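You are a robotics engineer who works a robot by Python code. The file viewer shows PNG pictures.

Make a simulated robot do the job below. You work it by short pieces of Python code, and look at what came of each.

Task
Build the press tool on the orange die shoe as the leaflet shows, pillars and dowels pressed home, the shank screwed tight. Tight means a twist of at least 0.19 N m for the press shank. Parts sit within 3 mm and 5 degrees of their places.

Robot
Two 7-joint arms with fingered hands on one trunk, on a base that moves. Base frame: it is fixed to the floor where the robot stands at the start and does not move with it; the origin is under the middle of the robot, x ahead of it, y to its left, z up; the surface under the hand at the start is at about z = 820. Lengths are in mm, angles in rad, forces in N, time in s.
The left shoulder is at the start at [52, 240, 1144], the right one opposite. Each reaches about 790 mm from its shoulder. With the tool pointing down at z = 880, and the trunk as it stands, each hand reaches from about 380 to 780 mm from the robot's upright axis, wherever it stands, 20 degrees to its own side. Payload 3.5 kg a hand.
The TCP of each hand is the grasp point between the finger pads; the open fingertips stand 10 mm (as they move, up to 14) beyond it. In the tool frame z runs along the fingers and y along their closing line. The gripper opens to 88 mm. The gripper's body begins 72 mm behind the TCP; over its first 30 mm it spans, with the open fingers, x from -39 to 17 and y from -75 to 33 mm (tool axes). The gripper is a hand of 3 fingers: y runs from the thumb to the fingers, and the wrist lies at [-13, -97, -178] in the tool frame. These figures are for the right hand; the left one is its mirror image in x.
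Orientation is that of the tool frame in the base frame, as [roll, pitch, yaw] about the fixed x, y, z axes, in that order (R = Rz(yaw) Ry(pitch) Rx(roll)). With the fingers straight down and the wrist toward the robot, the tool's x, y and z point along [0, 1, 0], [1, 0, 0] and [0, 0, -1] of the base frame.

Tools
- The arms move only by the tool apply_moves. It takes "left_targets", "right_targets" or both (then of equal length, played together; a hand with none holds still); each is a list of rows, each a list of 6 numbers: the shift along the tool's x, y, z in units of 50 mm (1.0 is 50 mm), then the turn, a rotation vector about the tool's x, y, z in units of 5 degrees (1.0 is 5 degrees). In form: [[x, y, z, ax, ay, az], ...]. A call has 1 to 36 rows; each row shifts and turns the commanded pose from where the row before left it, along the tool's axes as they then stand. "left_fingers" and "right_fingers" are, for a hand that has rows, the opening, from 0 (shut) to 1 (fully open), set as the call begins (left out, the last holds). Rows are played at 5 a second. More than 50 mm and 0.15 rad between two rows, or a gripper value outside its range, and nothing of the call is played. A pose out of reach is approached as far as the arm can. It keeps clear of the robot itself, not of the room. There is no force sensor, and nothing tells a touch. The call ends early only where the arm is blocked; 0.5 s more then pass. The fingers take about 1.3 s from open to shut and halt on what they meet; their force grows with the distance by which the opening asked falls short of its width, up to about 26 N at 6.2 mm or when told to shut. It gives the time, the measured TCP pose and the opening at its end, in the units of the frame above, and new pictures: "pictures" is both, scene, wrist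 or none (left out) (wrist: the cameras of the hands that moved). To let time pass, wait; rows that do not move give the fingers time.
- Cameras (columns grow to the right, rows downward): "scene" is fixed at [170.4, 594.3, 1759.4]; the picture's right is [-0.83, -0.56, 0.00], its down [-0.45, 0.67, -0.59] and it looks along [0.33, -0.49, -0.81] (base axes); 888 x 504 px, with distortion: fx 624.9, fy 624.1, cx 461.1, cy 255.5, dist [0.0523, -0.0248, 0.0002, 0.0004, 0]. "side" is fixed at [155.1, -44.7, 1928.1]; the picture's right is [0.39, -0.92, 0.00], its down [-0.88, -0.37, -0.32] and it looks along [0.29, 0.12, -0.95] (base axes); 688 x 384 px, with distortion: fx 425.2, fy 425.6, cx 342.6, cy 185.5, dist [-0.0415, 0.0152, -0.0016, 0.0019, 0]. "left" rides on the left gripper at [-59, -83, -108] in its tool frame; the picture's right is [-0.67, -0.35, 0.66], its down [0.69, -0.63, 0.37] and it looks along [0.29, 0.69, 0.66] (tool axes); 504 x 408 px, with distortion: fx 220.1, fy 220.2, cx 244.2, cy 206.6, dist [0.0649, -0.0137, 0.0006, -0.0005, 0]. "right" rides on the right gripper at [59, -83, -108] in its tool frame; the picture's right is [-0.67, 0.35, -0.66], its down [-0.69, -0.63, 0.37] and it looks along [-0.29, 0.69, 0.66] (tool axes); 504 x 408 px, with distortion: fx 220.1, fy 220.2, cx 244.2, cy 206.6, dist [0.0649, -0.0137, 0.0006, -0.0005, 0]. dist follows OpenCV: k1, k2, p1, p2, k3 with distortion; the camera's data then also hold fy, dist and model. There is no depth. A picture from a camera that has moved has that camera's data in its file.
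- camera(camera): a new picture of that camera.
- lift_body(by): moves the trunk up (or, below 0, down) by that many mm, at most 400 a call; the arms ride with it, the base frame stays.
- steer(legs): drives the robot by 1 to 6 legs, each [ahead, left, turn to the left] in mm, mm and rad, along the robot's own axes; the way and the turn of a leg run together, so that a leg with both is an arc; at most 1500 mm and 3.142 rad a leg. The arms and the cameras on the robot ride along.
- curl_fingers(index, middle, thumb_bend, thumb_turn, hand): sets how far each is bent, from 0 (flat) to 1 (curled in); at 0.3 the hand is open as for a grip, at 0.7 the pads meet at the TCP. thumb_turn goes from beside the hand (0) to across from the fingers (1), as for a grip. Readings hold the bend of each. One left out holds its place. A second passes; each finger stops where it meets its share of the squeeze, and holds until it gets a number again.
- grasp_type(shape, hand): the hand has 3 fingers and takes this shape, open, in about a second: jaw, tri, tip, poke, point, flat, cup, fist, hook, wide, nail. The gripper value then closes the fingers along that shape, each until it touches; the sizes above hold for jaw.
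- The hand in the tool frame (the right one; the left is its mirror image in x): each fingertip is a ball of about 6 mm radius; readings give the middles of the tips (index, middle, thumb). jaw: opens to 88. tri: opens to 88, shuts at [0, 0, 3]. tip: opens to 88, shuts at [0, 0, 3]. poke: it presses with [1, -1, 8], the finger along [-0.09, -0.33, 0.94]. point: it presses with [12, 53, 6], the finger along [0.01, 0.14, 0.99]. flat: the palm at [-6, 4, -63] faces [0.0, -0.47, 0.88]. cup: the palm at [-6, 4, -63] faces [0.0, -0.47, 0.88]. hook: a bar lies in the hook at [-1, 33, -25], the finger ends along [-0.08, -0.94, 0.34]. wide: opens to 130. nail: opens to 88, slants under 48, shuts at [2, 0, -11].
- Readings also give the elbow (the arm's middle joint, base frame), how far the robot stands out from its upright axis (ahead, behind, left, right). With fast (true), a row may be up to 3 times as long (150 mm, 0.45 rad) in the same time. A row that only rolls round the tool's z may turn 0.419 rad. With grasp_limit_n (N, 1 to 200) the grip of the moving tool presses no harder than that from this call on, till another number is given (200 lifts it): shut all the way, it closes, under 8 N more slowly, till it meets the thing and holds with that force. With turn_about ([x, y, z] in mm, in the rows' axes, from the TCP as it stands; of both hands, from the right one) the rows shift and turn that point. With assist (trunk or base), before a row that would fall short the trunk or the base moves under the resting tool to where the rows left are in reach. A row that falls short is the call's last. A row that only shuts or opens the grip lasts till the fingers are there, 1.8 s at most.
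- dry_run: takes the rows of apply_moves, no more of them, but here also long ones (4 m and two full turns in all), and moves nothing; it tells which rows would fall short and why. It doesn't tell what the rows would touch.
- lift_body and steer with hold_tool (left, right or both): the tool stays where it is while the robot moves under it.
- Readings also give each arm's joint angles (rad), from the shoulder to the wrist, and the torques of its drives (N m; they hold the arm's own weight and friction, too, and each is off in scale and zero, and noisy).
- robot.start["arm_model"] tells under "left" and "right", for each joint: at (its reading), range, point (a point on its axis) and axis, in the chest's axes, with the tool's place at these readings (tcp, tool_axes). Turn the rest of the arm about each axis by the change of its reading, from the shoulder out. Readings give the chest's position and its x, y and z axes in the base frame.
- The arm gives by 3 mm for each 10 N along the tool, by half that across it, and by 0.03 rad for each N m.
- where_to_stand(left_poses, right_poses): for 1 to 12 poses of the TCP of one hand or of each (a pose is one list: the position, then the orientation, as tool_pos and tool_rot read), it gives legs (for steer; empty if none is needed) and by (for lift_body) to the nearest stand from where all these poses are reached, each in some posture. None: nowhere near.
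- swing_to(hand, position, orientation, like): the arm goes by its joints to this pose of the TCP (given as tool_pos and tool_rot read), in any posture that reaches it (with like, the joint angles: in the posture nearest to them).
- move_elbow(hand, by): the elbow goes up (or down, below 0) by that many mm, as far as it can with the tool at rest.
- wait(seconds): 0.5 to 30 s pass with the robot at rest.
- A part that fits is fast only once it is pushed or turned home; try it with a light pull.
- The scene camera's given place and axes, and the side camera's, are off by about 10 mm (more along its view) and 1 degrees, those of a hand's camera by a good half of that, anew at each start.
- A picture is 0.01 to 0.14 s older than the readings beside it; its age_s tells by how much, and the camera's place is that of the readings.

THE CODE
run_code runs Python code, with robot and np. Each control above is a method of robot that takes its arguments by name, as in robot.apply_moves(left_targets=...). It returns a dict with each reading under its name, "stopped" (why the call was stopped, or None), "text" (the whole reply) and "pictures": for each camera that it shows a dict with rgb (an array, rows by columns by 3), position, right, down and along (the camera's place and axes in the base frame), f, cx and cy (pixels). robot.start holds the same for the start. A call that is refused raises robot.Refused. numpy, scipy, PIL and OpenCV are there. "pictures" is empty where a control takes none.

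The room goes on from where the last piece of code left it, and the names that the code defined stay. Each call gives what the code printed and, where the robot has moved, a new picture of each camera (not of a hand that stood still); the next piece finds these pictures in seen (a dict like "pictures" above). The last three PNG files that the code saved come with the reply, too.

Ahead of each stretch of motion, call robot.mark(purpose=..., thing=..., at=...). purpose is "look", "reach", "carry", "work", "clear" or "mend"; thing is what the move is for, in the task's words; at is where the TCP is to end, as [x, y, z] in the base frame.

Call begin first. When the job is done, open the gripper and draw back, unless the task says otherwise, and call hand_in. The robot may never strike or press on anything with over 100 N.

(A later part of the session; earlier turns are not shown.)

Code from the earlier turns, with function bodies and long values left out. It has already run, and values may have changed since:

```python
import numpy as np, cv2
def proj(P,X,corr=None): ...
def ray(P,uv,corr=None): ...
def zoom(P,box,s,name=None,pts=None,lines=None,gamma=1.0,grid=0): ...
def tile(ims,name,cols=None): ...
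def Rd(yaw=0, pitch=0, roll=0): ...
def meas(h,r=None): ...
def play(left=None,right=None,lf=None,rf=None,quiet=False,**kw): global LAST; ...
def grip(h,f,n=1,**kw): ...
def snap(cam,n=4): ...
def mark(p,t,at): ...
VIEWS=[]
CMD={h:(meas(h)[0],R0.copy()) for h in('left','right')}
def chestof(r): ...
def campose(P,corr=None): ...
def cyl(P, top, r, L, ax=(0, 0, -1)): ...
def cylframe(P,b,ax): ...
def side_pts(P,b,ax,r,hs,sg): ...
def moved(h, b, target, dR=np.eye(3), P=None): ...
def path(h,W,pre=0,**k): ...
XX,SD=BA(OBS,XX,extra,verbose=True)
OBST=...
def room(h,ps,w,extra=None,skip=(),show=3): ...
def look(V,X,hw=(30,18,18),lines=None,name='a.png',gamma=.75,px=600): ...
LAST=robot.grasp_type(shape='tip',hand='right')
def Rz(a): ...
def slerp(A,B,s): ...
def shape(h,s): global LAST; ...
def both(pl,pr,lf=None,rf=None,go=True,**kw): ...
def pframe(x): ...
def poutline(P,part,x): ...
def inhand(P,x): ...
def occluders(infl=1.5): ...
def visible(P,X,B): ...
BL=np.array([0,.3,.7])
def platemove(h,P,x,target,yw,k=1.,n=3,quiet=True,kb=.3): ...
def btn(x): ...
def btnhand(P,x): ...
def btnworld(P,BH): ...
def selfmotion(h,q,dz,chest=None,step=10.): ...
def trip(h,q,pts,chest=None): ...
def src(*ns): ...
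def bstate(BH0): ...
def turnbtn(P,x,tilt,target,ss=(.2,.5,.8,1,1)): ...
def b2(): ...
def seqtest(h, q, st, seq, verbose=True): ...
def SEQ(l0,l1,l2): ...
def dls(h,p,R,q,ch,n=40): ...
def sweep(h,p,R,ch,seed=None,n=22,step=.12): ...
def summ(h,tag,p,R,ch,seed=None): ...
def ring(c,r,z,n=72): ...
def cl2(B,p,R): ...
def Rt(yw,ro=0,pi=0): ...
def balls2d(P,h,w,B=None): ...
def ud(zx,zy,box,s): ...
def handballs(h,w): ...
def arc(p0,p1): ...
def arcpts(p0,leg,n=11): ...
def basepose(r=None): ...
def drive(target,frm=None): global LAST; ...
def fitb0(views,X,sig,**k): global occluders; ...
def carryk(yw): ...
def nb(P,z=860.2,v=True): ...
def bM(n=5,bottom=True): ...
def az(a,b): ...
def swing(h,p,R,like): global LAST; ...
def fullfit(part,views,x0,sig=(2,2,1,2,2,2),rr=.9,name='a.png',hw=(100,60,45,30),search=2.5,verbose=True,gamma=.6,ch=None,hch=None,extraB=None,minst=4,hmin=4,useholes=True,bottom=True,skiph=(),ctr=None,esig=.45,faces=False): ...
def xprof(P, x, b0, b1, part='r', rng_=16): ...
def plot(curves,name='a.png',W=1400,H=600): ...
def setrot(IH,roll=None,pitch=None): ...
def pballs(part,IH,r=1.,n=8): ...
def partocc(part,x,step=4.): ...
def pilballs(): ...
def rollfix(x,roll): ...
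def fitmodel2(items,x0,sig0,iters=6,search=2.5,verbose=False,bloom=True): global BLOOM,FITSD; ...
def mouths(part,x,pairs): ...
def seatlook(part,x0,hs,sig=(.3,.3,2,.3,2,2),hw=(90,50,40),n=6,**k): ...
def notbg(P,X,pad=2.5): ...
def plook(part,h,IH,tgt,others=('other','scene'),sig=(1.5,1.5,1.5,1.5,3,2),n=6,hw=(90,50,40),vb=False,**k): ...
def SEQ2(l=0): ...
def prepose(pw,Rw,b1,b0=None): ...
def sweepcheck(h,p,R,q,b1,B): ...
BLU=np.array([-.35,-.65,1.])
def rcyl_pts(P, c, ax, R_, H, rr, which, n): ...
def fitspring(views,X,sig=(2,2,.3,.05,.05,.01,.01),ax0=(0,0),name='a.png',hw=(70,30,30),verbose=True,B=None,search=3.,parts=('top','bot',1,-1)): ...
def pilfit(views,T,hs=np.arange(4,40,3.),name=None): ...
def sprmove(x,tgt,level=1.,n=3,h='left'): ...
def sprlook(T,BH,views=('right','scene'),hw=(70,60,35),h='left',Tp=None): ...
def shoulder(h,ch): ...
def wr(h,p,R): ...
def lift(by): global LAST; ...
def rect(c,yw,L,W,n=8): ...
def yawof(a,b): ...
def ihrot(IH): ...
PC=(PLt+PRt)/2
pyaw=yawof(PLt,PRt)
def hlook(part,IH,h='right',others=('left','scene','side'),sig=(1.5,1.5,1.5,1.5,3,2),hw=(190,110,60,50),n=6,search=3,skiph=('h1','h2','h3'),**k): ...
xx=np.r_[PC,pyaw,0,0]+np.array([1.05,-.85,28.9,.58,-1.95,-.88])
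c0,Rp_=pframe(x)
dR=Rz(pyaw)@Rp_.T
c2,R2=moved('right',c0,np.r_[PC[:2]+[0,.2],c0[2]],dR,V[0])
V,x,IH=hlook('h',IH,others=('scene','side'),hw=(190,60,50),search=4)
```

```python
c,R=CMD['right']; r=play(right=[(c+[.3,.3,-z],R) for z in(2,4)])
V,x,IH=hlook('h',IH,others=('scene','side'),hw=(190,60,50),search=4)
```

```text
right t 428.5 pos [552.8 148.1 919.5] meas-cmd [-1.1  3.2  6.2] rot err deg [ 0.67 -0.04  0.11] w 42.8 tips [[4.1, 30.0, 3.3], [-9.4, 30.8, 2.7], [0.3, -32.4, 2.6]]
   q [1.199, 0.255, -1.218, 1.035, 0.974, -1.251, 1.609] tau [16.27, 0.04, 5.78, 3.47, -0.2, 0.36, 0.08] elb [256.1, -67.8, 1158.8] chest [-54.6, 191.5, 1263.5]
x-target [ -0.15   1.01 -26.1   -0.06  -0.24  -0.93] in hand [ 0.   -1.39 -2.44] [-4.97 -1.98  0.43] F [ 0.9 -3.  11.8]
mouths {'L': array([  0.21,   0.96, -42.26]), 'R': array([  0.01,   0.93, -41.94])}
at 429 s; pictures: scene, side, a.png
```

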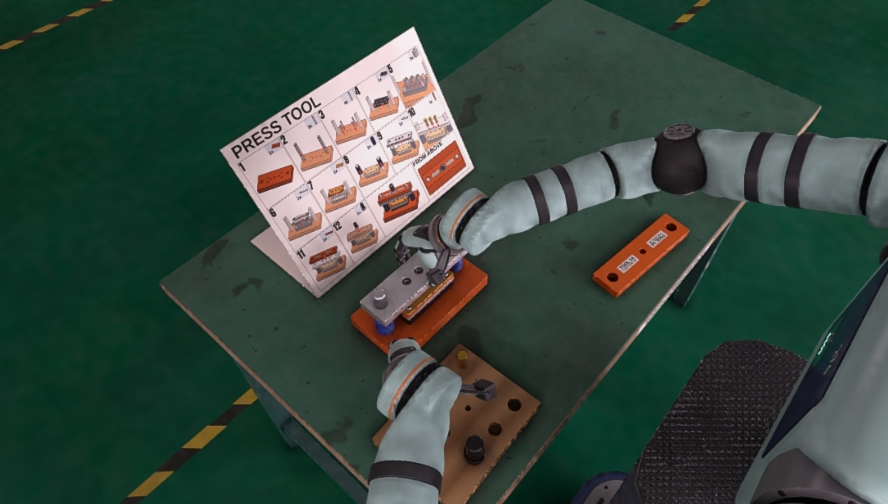

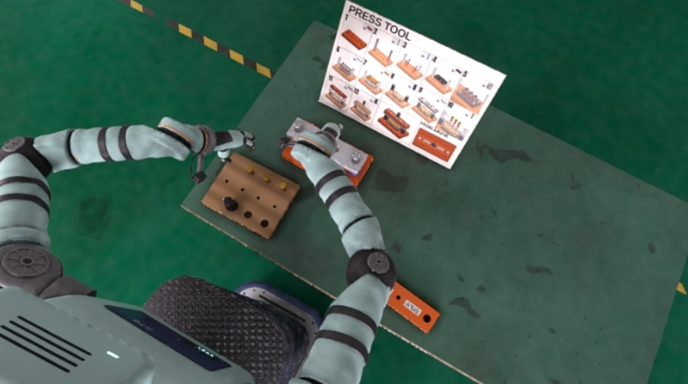

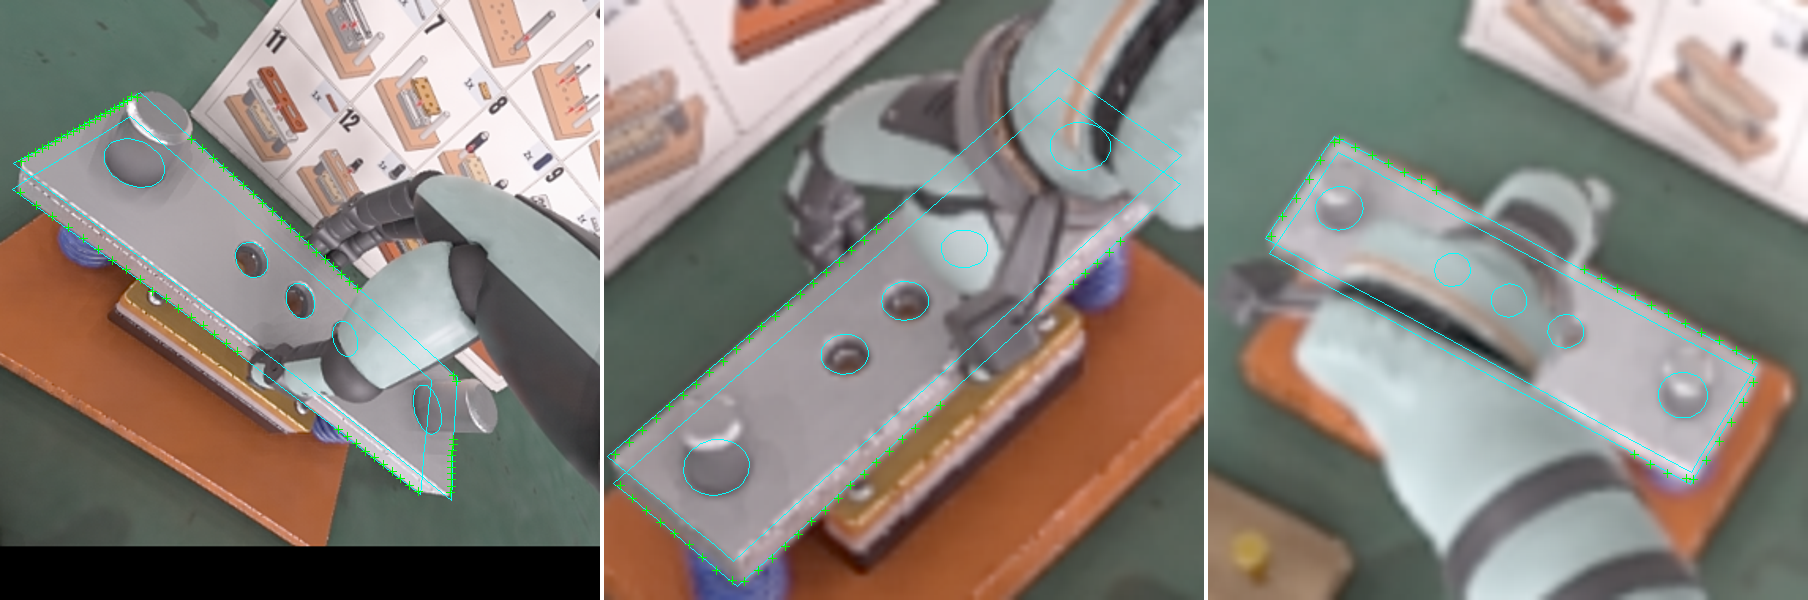

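```python
mark('clear','punch holder',meas('right')[0]+[0,0,60])
r=grip('right',.8,1)
V=[snap('right',6),snap('left',6),snap('scene',6),snap('side',6)]
xH=fullfit('h',V,np.r_[PC[:2],921.3,pyaw,0,0],sig=(.3,.3,2,.2,1,1),hw=(190,110,60,50),skiph=('h1','h2','h3','hL','hR'),name='b.png'); print(xH-np.r_[PC[:2],921.3,pyaw,0,0])
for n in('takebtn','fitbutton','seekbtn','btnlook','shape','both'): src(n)
Pl=V[1]; look([Pl],XX['pu2']-[0,0,12],hw=(70,),px=1400,gamma=.6)
```

```text
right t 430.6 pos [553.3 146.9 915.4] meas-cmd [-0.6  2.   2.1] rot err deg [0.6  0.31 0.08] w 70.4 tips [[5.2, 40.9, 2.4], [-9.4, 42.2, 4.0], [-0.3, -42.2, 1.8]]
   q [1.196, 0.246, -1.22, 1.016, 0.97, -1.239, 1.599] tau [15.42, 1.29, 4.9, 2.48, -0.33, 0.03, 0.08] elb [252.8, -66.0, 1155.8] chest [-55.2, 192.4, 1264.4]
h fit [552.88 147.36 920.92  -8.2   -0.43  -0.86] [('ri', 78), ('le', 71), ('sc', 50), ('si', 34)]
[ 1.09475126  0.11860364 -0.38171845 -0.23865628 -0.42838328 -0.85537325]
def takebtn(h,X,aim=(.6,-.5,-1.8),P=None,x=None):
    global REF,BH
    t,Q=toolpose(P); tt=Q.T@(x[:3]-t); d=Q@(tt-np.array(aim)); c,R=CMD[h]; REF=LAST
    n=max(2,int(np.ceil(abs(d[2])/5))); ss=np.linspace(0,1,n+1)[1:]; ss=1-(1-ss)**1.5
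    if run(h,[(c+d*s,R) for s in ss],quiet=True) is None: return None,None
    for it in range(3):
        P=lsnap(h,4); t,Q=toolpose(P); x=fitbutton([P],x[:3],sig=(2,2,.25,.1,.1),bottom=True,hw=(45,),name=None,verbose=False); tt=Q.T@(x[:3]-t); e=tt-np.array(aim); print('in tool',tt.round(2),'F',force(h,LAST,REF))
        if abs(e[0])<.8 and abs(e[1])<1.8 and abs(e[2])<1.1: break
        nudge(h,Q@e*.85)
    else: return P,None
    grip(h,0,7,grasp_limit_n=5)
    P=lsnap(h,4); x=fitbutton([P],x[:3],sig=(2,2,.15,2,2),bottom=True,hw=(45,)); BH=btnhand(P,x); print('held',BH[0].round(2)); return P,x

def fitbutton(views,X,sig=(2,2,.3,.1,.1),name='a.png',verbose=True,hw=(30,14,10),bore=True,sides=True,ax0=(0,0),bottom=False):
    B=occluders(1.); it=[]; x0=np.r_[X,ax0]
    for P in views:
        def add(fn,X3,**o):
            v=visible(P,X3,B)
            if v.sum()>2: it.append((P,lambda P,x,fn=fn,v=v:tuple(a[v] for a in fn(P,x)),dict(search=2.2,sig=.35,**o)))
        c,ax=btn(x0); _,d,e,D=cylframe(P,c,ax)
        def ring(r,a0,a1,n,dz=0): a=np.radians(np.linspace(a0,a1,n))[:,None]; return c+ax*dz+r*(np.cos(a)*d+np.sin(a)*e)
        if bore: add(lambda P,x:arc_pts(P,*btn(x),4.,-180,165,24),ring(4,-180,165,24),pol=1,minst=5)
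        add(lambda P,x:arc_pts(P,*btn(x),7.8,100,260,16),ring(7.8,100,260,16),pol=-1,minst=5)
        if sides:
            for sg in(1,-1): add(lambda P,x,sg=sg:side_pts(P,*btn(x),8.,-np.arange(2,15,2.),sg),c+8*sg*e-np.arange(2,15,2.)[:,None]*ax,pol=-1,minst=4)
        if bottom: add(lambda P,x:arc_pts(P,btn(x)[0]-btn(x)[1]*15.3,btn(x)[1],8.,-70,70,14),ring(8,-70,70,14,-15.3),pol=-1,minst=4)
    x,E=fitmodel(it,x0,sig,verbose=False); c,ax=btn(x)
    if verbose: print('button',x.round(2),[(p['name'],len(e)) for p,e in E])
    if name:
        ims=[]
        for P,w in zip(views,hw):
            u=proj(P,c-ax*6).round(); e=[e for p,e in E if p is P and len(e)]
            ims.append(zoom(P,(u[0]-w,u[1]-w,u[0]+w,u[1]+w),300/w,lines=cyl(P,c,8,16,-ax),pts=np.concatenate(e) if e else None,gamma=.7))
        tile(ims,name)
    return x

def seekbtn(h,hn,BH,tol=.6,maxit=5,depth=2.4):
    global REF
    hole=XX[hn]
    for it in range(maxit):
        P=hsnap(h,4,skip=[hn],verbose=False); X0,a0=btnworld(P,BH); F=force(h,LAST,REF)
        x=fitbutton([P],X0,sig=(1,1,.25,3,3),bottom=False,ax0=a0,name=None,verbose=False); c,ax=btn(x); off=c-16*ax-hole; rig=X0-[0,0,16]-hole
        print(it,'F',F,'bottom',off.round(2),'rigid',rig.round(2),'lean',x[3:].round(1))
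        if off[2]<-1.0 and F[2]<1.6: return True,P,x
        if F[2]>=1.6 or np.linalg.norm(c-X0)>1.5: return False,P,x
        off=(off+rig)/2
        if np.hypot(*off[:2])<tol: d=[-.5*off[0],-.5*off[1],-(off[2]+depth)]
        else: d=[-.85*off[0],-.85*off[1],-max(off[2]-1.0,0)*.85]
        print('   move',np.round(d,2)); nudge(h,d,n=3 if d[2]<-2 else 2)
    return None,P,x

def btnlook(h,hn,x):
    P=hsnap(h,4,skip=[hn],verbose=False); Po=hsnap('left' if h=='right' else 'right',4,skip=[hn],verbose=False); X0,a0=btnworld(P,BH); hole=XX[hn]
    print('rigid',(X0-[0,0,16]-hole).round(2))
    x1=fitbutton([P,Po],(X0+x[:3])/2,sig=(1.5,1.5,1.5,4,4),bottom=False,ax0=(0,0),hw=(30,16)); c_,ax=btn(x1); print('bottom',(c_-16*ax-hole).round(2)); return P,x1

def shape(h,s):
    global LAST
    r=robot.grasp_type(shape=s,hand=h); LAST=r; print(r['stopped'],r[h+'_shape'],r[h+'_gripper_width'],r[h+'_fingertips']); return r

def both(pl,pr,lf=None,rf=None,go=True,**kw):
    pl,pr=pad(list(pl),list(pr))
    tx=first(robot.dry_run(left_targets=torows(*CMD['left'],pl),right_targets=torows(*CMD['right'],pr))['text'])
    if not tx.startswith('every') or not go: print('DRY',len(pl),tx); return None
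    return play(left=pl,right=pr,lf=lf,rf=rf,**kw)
at 431 s; pictures: scene, right, side, b.png, a.png
```

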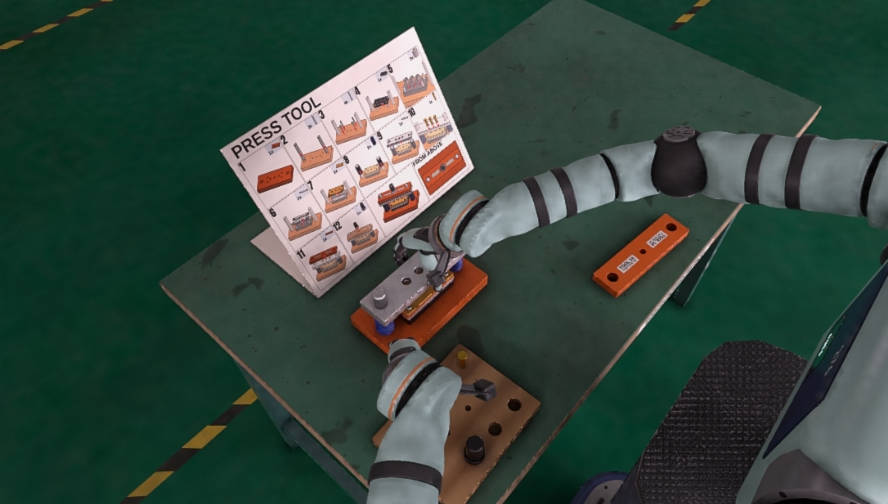

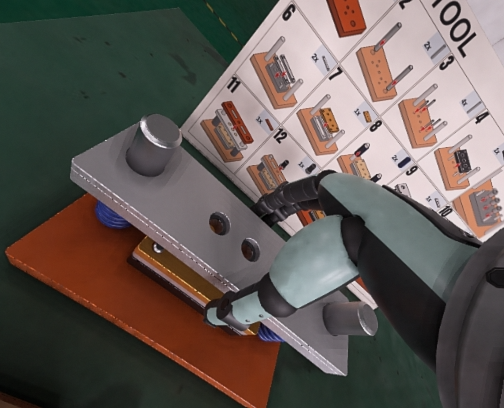

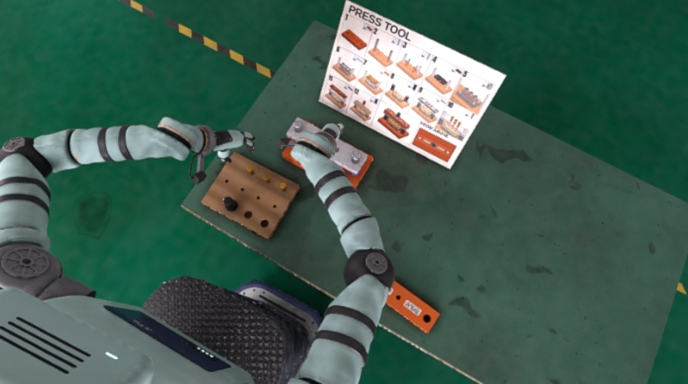

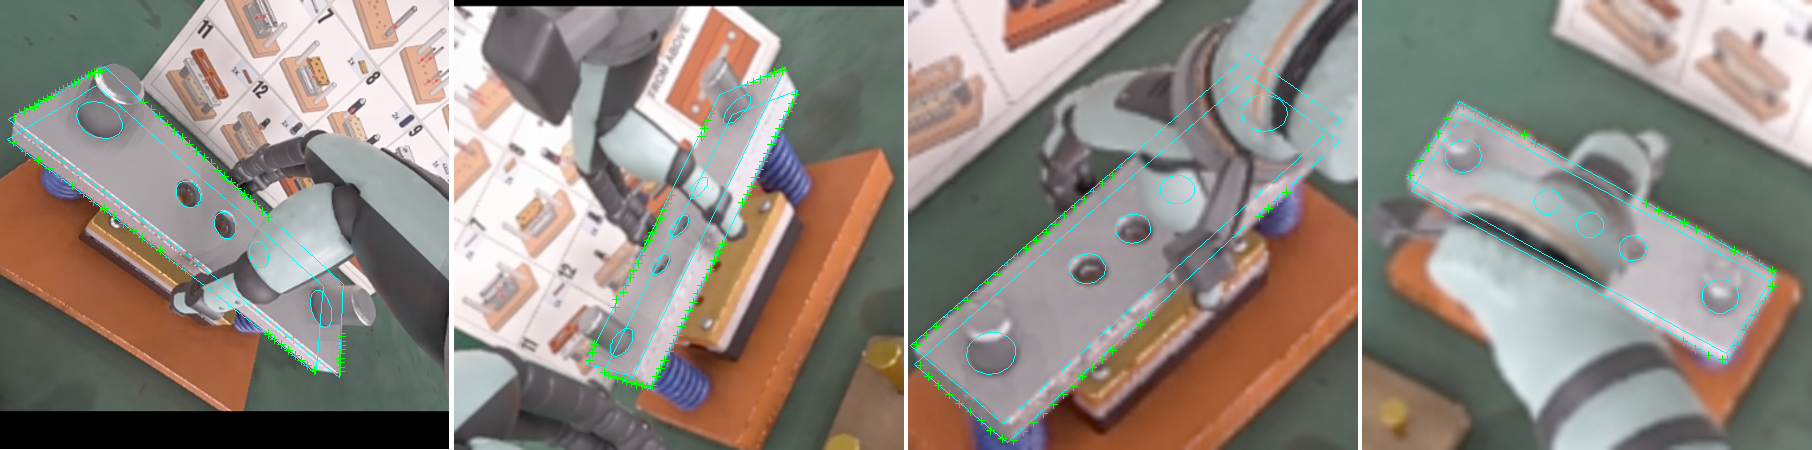

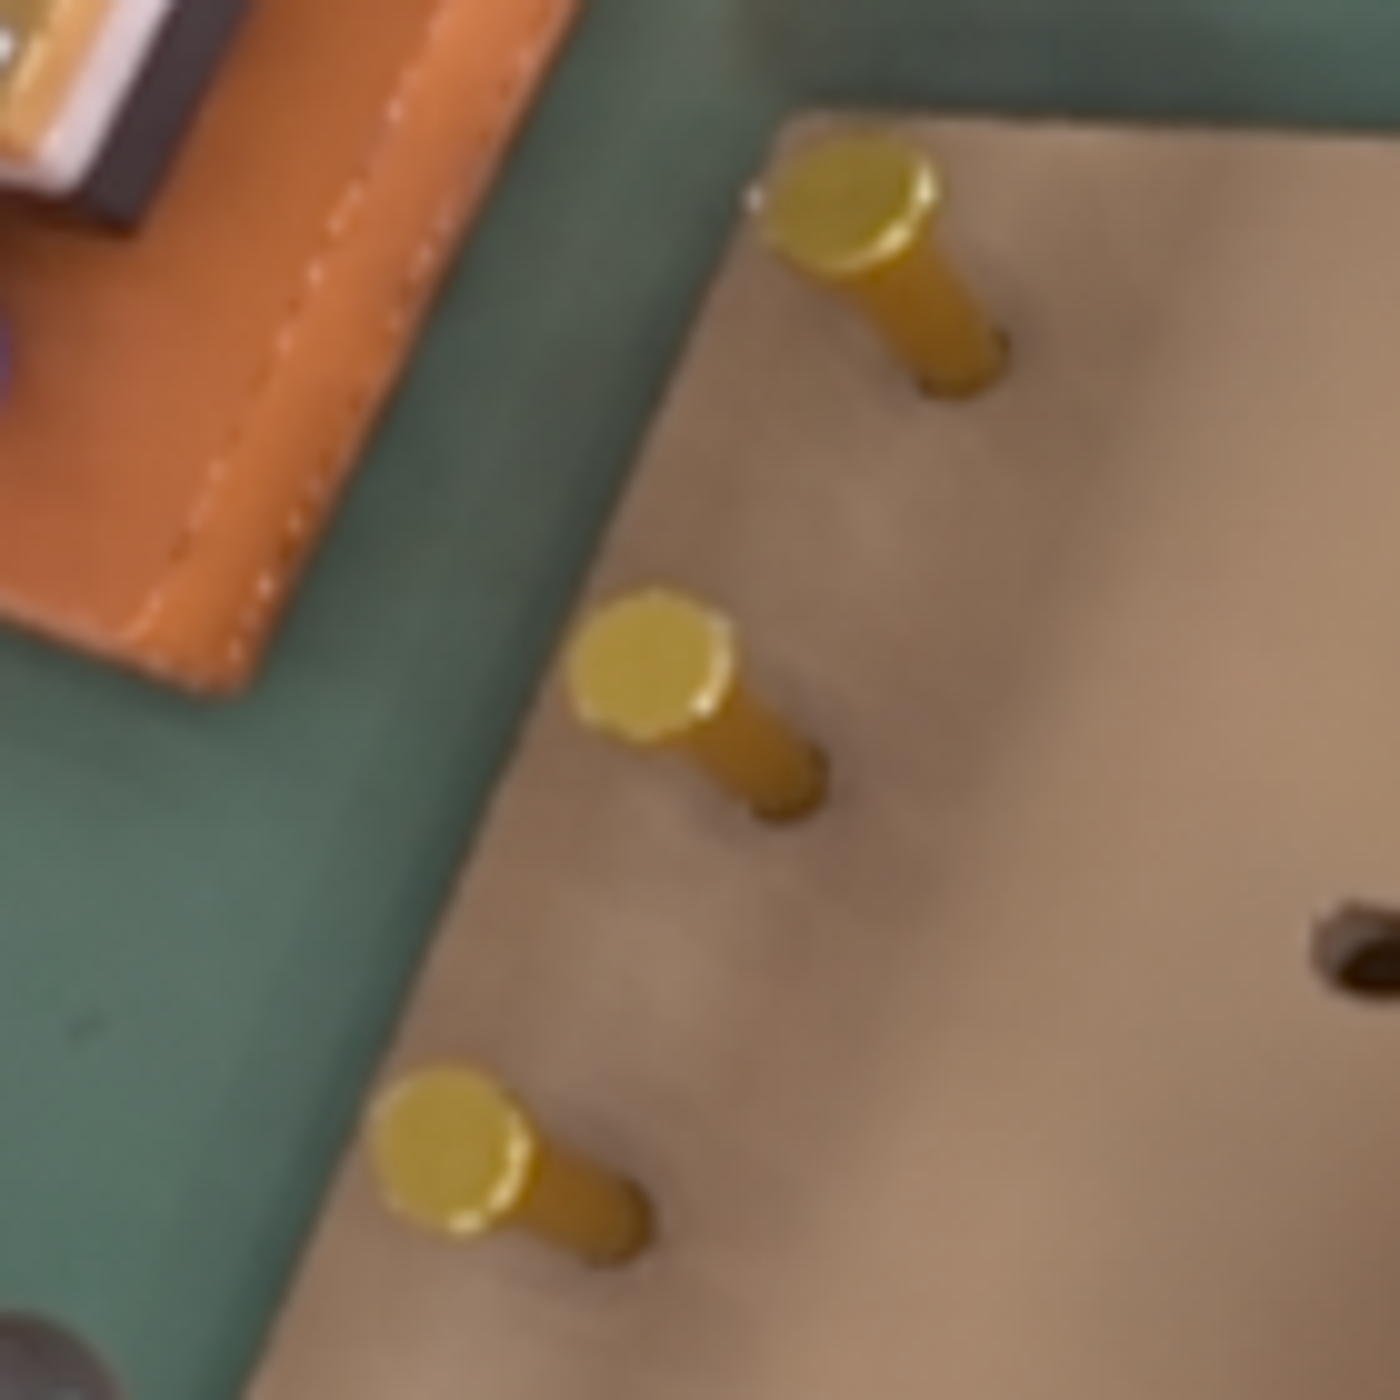

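```python
print(BLU,BL,type(VIEWS),len(VIEWS)); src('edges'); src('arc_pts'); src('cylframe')
VV=list(VIEWS.values()) if isinstance(VIEWS,dict) else VIEWS
cand=[]
for P_ in VV:
    if P_['name'] in('left','right') and 'f32' in P_:
        o=campose(P_)[0]
        for k in('pu1','pu2','pu3'):
            d=XX[k]-o; u=proj(P_,XX[k]); 
            if 15<u[0]<490 and 15<u[1]<390 and d@campose(P_)[1][:,2]>30: cand.append((np.linalg.norm(d)/np.cos(np.arctan2(-d[2],np.hypot(*d[:2]))),k,P_['id'],round(np.degrees(np.arctan2(-d[2],np.hypot(*d[:2])))),P_))
cand.sort(key=lambda a:a[0]); seen_=set(); ims=[]
for s,k,i,el,P_ in cand:
    key=(k,tuple((campose(P_)[0]/30).round()))
    if key in seen_: continue
    seen_.add(key); print(round(s),k,i,el,P_['name'],P_['read']['t']); u=proj(P_,XX[k]-[0,0,15]).round()
    ims.append(zoom(P_,(u[0]-40,u[1]-40,u[0]+40,u[1]+40),7.5,gamma=.7,lines=cyl(P_,np.r_[XX[k][:2],874],7,3)))
    if len(ims)==6: break
tile(ims,'a.png',3)
```

```text
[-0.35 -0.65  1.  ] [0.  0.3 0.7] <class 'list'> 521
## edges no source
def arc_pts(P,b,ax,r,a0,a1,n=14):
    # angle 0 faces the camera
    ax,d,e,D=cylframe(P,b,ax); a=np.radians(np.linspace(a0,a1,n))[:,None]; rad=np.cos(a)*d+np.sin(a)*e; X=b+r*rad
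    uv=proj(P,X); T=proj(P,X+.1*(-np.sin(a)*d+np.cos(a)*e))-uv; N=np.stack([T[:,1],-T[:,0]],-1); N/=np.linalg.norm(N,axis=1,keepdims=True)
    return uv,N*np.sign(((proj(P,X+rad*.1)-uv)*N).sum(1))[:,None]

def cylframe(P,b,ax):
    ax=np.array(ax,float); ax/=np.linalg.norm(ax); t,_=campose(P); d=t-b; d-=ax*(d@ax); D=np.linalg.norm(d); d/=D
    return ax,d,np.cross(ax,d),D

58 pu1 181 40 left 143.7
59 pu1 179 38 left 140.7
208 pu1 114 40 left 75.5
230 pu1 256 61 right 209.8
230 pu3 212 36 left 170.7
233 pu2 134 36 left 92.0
at 431 s; pictures: a.png
```

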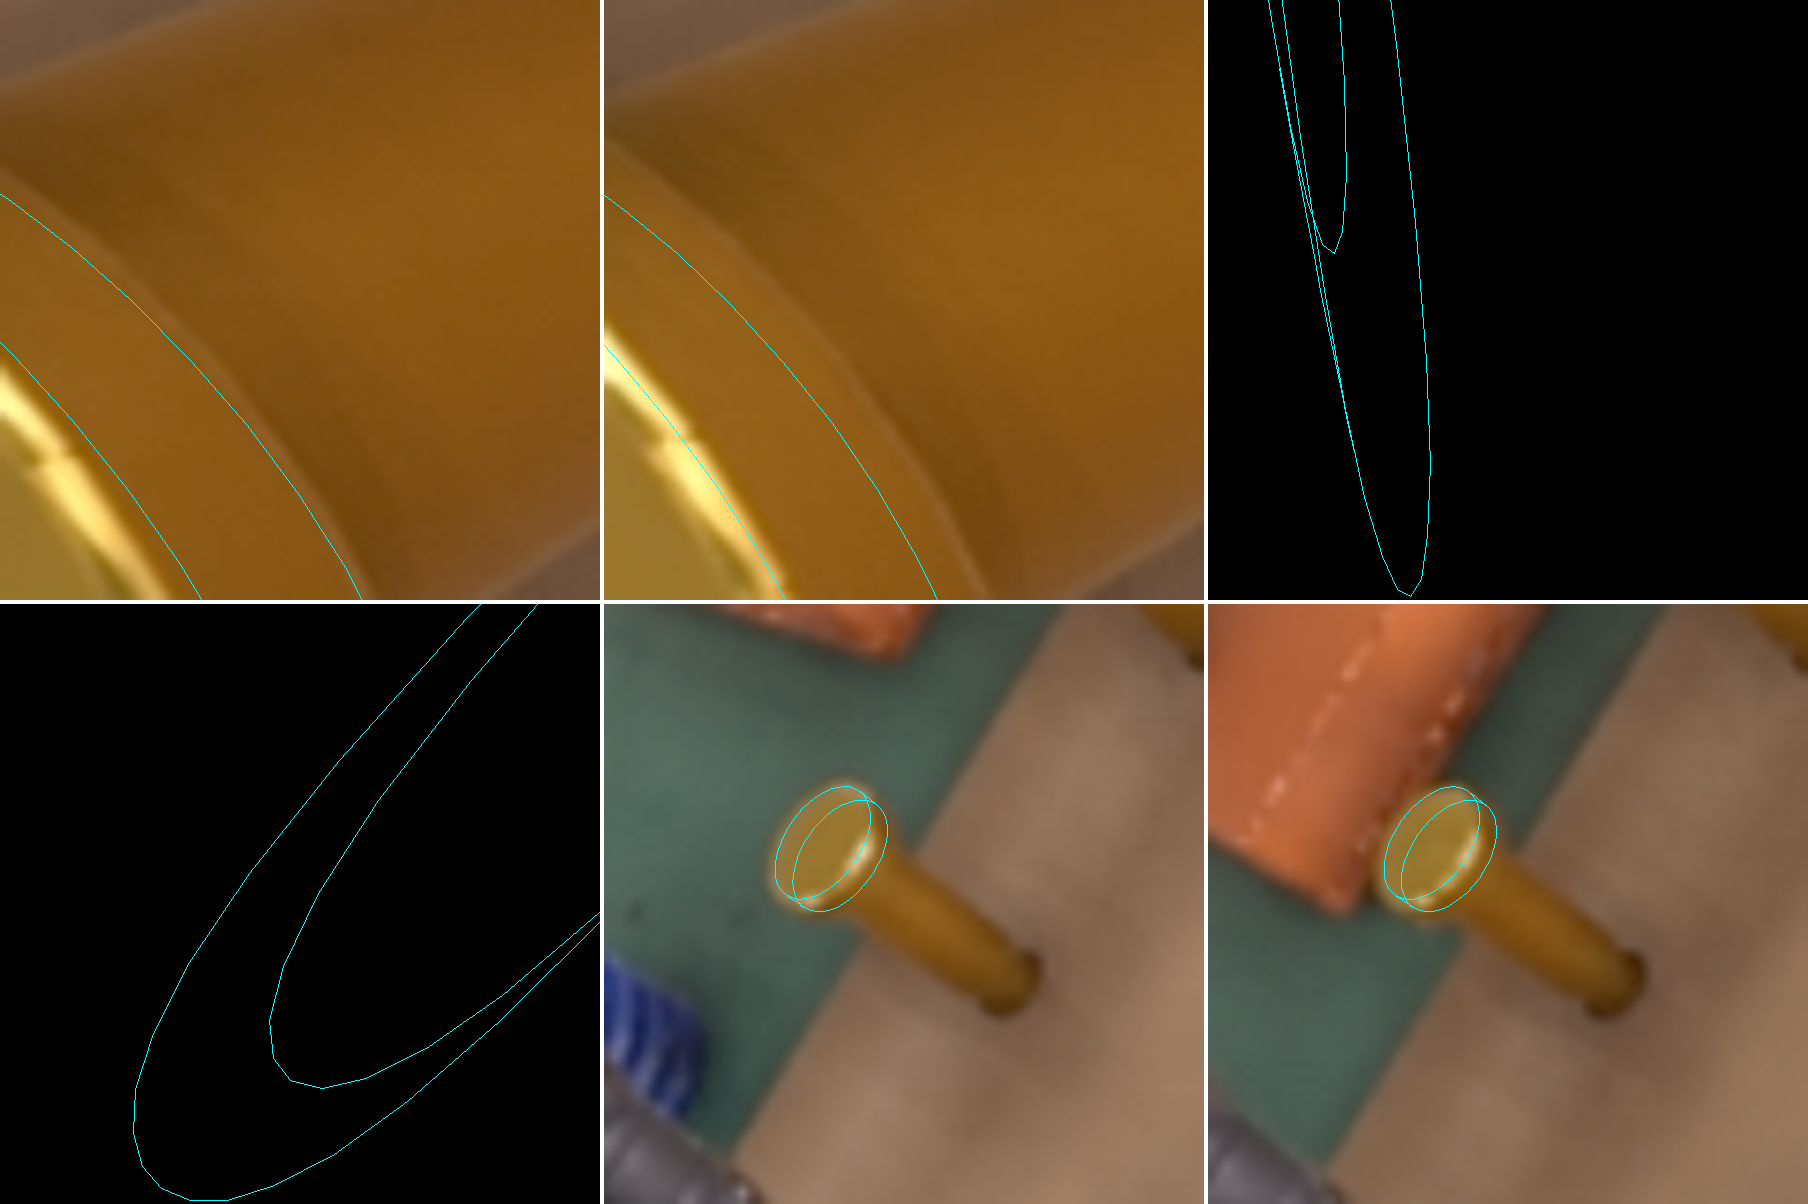

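```python
YEL=np.array([.45,.55,-1.]); PUN=dict(R=7.,T=4.,r=3.95,L=50.)
def fitpunch(views,X,sig=(2,2,.3,2,2,.01,.01,.01,.01),ax0=(0,0),zmin=836.5,tip=False,name='a.png',hw=(45,30,20),verbose=True,B=None,search=2.5,minst=3):
    B=occluders(1.) if B is None else B; it=[]; x0=np.r_[X,ax0,PUN['R'],PUN['T'],PUN['r'],PUN['L']]
    for P in views:
        Hh,Ww=P['f32'].shape[:2]; c,ax=btn(x0[:5]); _,d,e,D=cylframe(P,c,ax); el=np.arctan2((campose(P)[0]-c)@ax,D); hid=PUN['T']+max(0,np.tan(el))*np.sqrt(49-16)+1.5
        fs=[(lambda P,x:rcyl_pts(P,*btn(x[:5]),x[5],x[6],.5,'top',16),None),(lambda P,x:rcyl_pts(P,*btn(x[:5]),x[5],x[6],.5,'bot',22),'rim')]
        fs+=[(lambda P,x,sg=sg:rcyl_pts(P,*btn(x[:5]),x[5],x[6],.5,sg,3),None) for sg in(1,-1)]
        fs+=[(lambda P,x,sg=sg,hid=hid:side_pts(P,*btn(x[:5]),x[7],-np.linspace(hid,PUN['L']-1.5,16),sg),None) for sg in(1,-1)]
        if tip: fs.append((lambda P,x:rcyl_pts(P,*btn(x[:5]),x[7],x[8],.7,'bot',10),None))
        for f_,kind in fs:
            uv,N=f_(P,x0)[:2]; o=campose(P)[0]
            # 3-D points for the visibility test: where the rays pass the axis
            rays=np.array([ray(P,u)[1] if isinstance(ray(P,u),tuple) else ray(P,u) for u in uv]); rays/=np.linalg.norm(rays,axis=1,keepdims=True)
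            X3=f_(P,x0)[2] if len(f_(P,x0))>2 else o+rays*(((c-o)@d)/(rays@d))[:,None]
            v=visible(P,X3,B)&(X3[:,2]>zmin)
            if kind=='rim': v&=np.abs((X3-c)@e)>PUN['r']+1
            if v.sum()>1: it.append((P,lambda P,x,f_=f_,v=v:tuple(a[v] for a in f_(P,x)[:2]),dict(search=search,sig=.35,ch=YEL,pol=-1,minst=minst)))
    x,E=fitmodel2(it,x0,sig); c,ax=btn(x[:5])
    if verbose: print('punch',x.round(2),'sd',FITSD.round(2),[(P['name'][:2],sum(len(e) for p,e in E if p is P)) for P in views],BLOOM.round(2))
    if name:
        ims=[]
        for P,w in zip(views,hw):
            u=proj(P,c-ax*22).round(); e=[e for p,e in E if p is P and len(e)]
            ims.append(zoom(P,(u[0]-w,u[1]-w,u[0]+w,u[1]+w),min(450,900//len(views))/w,lines=cyl(P,c,x[5],x[6],-ax)+cyl(P,c-ax*x[6],x[7],x[8]-x[6],-ax),pts=np.concatenate(e) if e else None,gamma=.7))
        tile(ims,name)
    return x
byid={P_['id']:P_ for P_ in VV}; NB=np.array([[0,0,0,1.]])
print(ray(Pl,[100,100]))
x=fitpunch([byid[181]],np.r_[XX['pu1'][:2],874],sig=(1,1,.3,2,2,.3,1,.2,.01),B=NB,hw=(200,),search=8,name='a.png')
sp=[P_ for P_ in VV if P_['name']=='left' and 395<P_['read']['t']<398][0]
x=fitpunch([byid[134],sp,Pl],np.r_[XX['pu2'][:2],874],sig=(1,1,.6,2,2,.3,1,.2,.01),B=NB,hw=(40,45,30),name='b.png')
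```

```text
(array([ 326.39134335,  323.5326321 , 1072.95985685]), array([ 0.95236763, -0.29934515, -0.05820985]))
punch [421.35 215.23 874.55   3.31  -1.42   7.37   1.29   4.86  50.  ] sd [0.33 0.12 0.27 1.13 0.54 0.09 0.18 0.06 0.01] [('le', 28)] [0.24]
punch [425.77 265.68 874.53   0.85  -0.31   7.31   2.69   4.55  50.  ] sd [0.04 0.06 0.12 0.24 0.42 0.08 0.29 0.08 0.01] [('le', 52), ('le', 50), ('le', 50)] [-0.08  0.23 -0.07]
at 431 s; pictures: a.png, b.png
```

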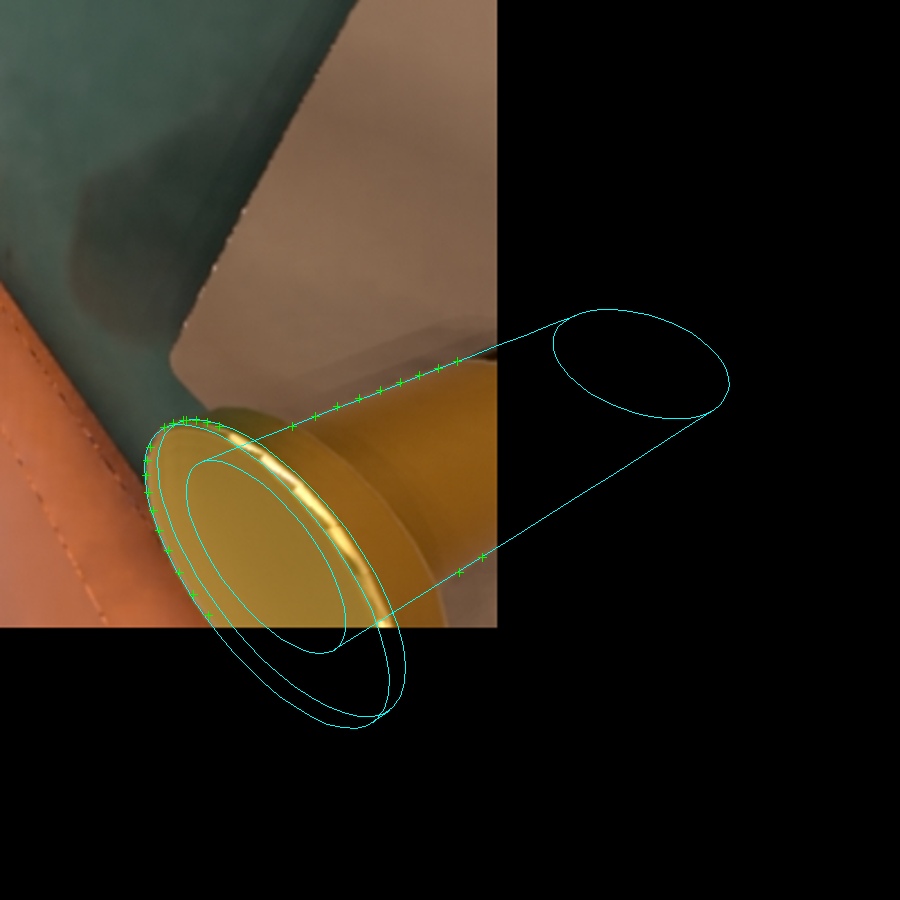

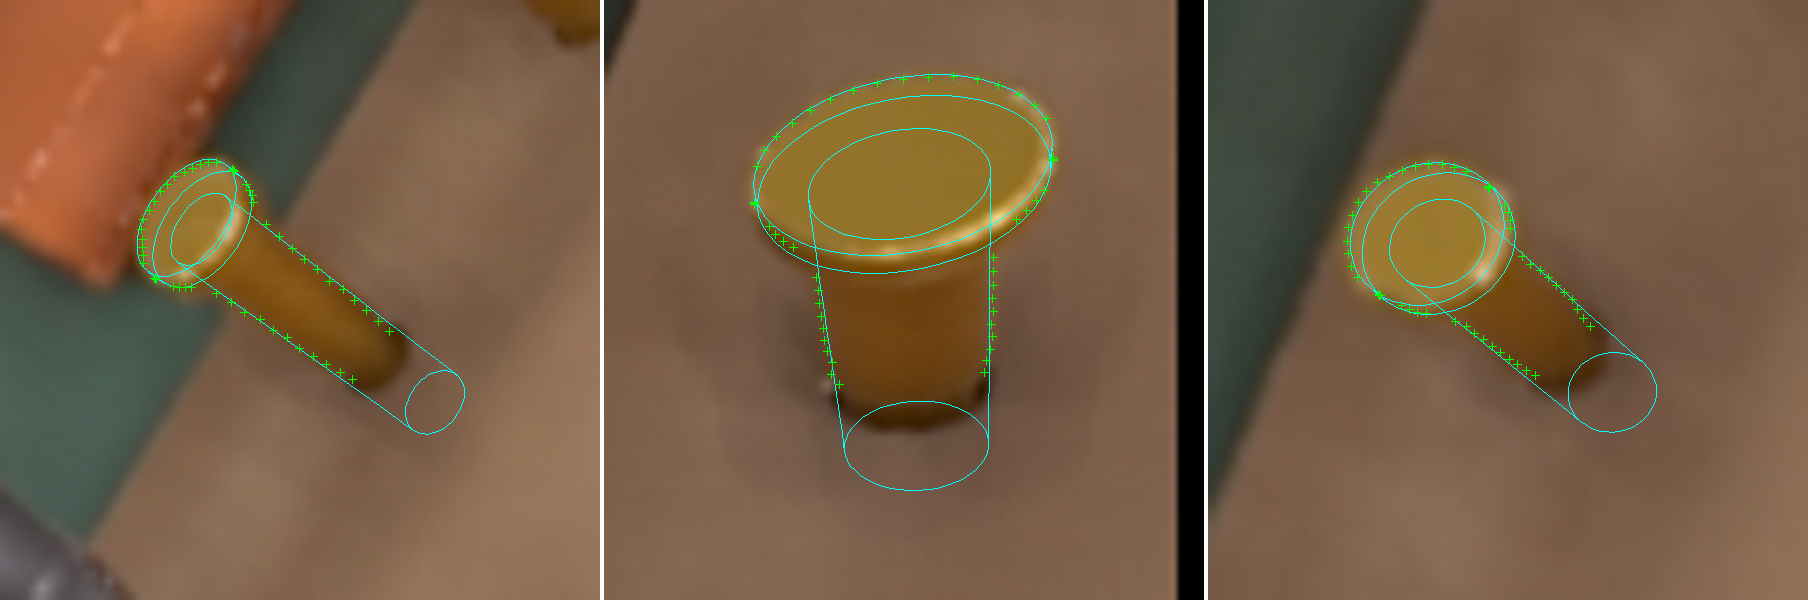

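```python
PUN.update(R=7.4,T=4.,r=4.9,L=50.)
PU={}
for k in('pu1','pu2','pu3'):
    vs=[v for v in (byid[134],byid[212],sp,Pl) if 20<proj(v,XX[k])[0]<480 and 20<proj(v,XX[k])[1]<380]
    x=fitpunch(vs,np.r_[XX[k][:2],874.3],sig=(1,1,.6,2,2,.3,.5,.2,.01),B=NB,hw=(40,)*4,name='a.png' if k=='pu3' else None,zmin=846); PU[k]=x
ch=chestof(LAST); qL=np.array(LAST['left_joint angles']); qR=np.array(LAST['right_joint angles'])
HOL={k:np.r_[PC[:2],921.]+Rz(pyaw)@[0,u,0] for k,u in(('h1',28),('h2',0),('h3',-28))}; print(HOL)
for yw in(-35,-50):
    print([summ('left',k,p,Rd(yw),ch,qL)[0] for k,p in(('pu3',PU['pu3'][:3]),('pu1',PU['pu1'][:3]),('h3hi',HOL['h3']+[0,0,60]),('h3',HOL['h3']+[0,0,9]))])
print(summ('right','obs',np.array([470,10,975.]),Rd(38),ch,qR)[0])
```

```text
punch [421.19 215.43 874.24   1.23  -1.76   7.43   3.67   4.65  50.  ] sd [0.16 0.14 0.17 1.1  0.98 0.11 0.26 0.11 0.01] [('le', 44), ('le', 35), ('le', 42)] [-0.33 -0.16 -0.07]
punch [425.79 265.53 874.42   0.93  -0.73   7.45   2.92   4.83  50.  ] sd [0.04 0.06 0.1  0.3  0.45 0.08 0.23 0.08 0.01] [('le', 44), ('le', 44), ('le', 40), ('le', 40)] [-0.22 -0.34 -0.14 -0.19]
punch [430.82 315.16 873.96  -0.52  -0.21   7.5    3.58   4.49  50.  ] sd [0.05 0.05 0.15 1.66 0.5  0.08 0.3  0.11 0.01] [('le', 12), ('le', 44), ('le', 28), ('le', 40)] [-0.11 -0.14 -0.34 -0.11]
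{'h1': array([555.66929367, 174.97353797, 921.        ]), 'h2': array([551.79024298, 147.24353678, 921.        ]), 'h3': array([547.91119228, 119.5135356 , 921.        ])}
['pu3: m0.69 j4 q4=1.83 q7=1.4 ez-293..33', 'pu1: m0.73 j3 q4=1.76 q7=1.7 ez-288..45', 'h3hi: m0.84 j2 q4=1.16 q7=0.9 ez-182..78', 'h3: m0.78 j2 q4=1.05 q7=0.9 ez-192..35']
['pu3: m0.76 j4 q4=1.75 q7=0.9 ez-288..16', 'pu1: m0.74 j3 q4=1.71 q7=1.3 ez-285..27', 'h3hi: m0.85 j2 q4=1.09 q7=0.4 ez-172..60', 'h3: m0.78 j2 q4=0.97 q7=0.3 ez-181..17']
obs: m0.86 j4 q4=1.65 q7=0.5 ez-243..108
at 431 s; pictures: a.png
```

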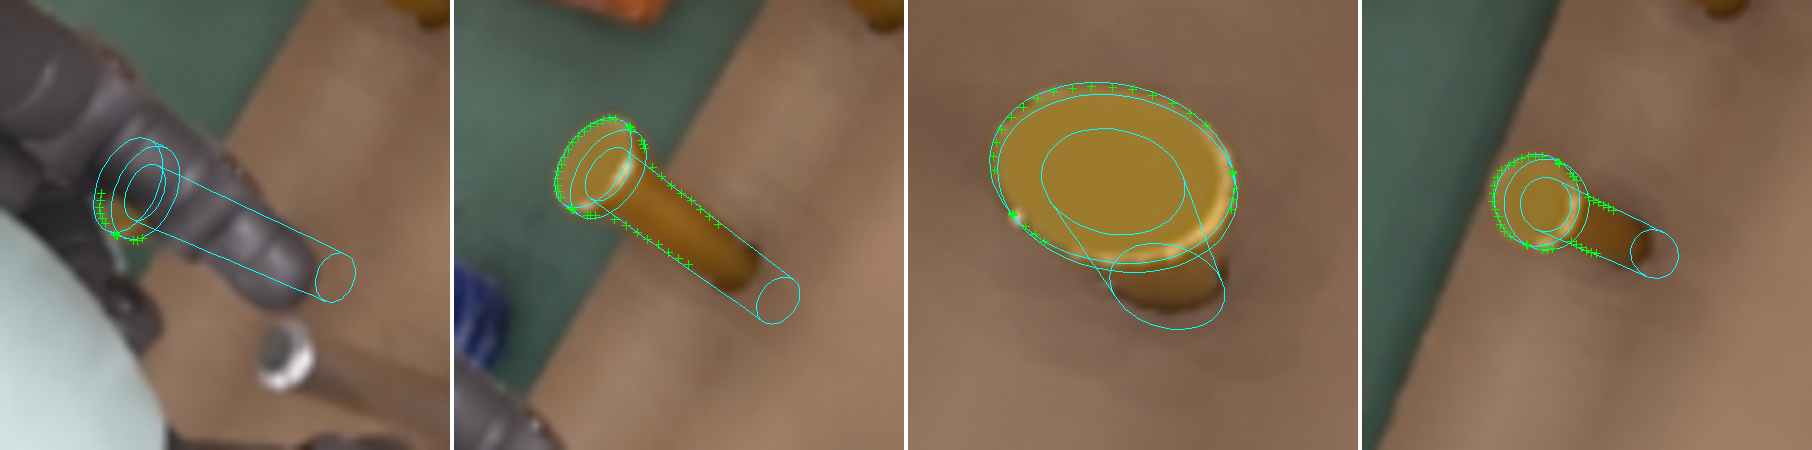

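```python
PUN.update(R=7.45,T=3.8,r=4.8)
for i,u in enumerate(np.arange(-77,78,14)): OBST['hold%d'%i]=(*(PC+Rz(pyaw)@[0,u,0])[:2],921.5,29.5)
for k in PU: OBST[k]=(*PU[k][:2],874.5,7.5)
HK=[k for k in OBST if k.startswith('hold')]
mark('reach','punch',PU['pu3'][:3]); shape('left','tip')
YP=-45; c,R=CMD['left']; pm,_=meas('left'); Rn=Rd(YP); tg=PU['pu3'][:3]+[0,0,16]+(c-pm)+[0,1,0]
pl=path('left',[(tg+[0,1,35],Rn,25),(tg,Rn)],v=24); room('left',pl,30)
c,R=CMD['right']; pr=path('right',[(c+[0,0,55],R,25),(np.array([505,85,992.]),Rd(15),45),((470,8,975),Rd(38))],v=36); room('right',pr,70,skip=HK)
r=both(pl,pr,lf=.34)
P=snap('left',5); x=fitpunch([P],PU['pu3'][:3],sig=(2,2,.2,1,1,.01,.01,.01,.01),zmin=846); print(btnhand(P,x[:5]))
PRr=snap('right',8); zoom(PRr,(60,40,330,300),5,name='b.png',lines=poutline(PRr,'h',np.r_[PC[:2],921,pyaw,0,0]),gamma=.7)
```

```text
None tip 75.8 [[0.2, 49.2, 2.4], [8.0, -2.5, -35.3], [0.0, -49.6, 1.2]]
room [('pu3', 8.2), ('pu2', 28.8), ('sh', 68.0)]
room [('pilR', 26.0), ('DFR', 43.0), ('DNR', 48.1)]
left t 435.1 pos [433.4 315.2 888.2] meas-cmd [ 0.8 -0.3  2.2] rot err deg [-0.59 -0.26 -0.48] w 29.2 tips [[0.1, 20.5, 3.0], [7.9, -3.2, -40.6], [-0.4, -21.0, 2.9]]
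   q [0.637, 0.93, -0.929, 1.817, 1.115, -0.944, 0.529] tau [10.59, 5.41, 5.48, 2.2, 0.04, 0.39, 0.0] elb [196.6, 617.5, 1118.8] chest [-56.0, 190.9, 1261.9]
right t 435.1 pos [467.   11.3 975. ] meas-cmd [-3.   3.3 -0. ] rot err deg [ 0.52  0.36 -0.29] w 70.3 tips [[5.2, 40.9, 2.4], [-9.5, 41.5, 4.0], [-0.3, -42.2, 1.8]]
   q [1.077, 0.925, -1.161, 1.679, 1.428, -0.941, 0.517] tau [13.5, 3.81, 6.49, 1.78, -0.12, 0.18, 0.07] elb [189.6, -249.9, 1199.4] chest [-56.0, 190.9, 1261.9]
punch [431.38 315.56 873.96  -0.05   0.06   7.45   3.8    4.8   50.  ] sd [0.21 0.11 0.2  0.97 0.58 0.01 0.01 0.01 0.01] [('le', 34)] [-0.29]
(array([-0.79413045, -1.73080766, 14.97111743]), array([-0.0053159 ,  0.00973247, -0.99993851]))
at 435 s; pictures: scene, right, left, side, a.png, b.png
```

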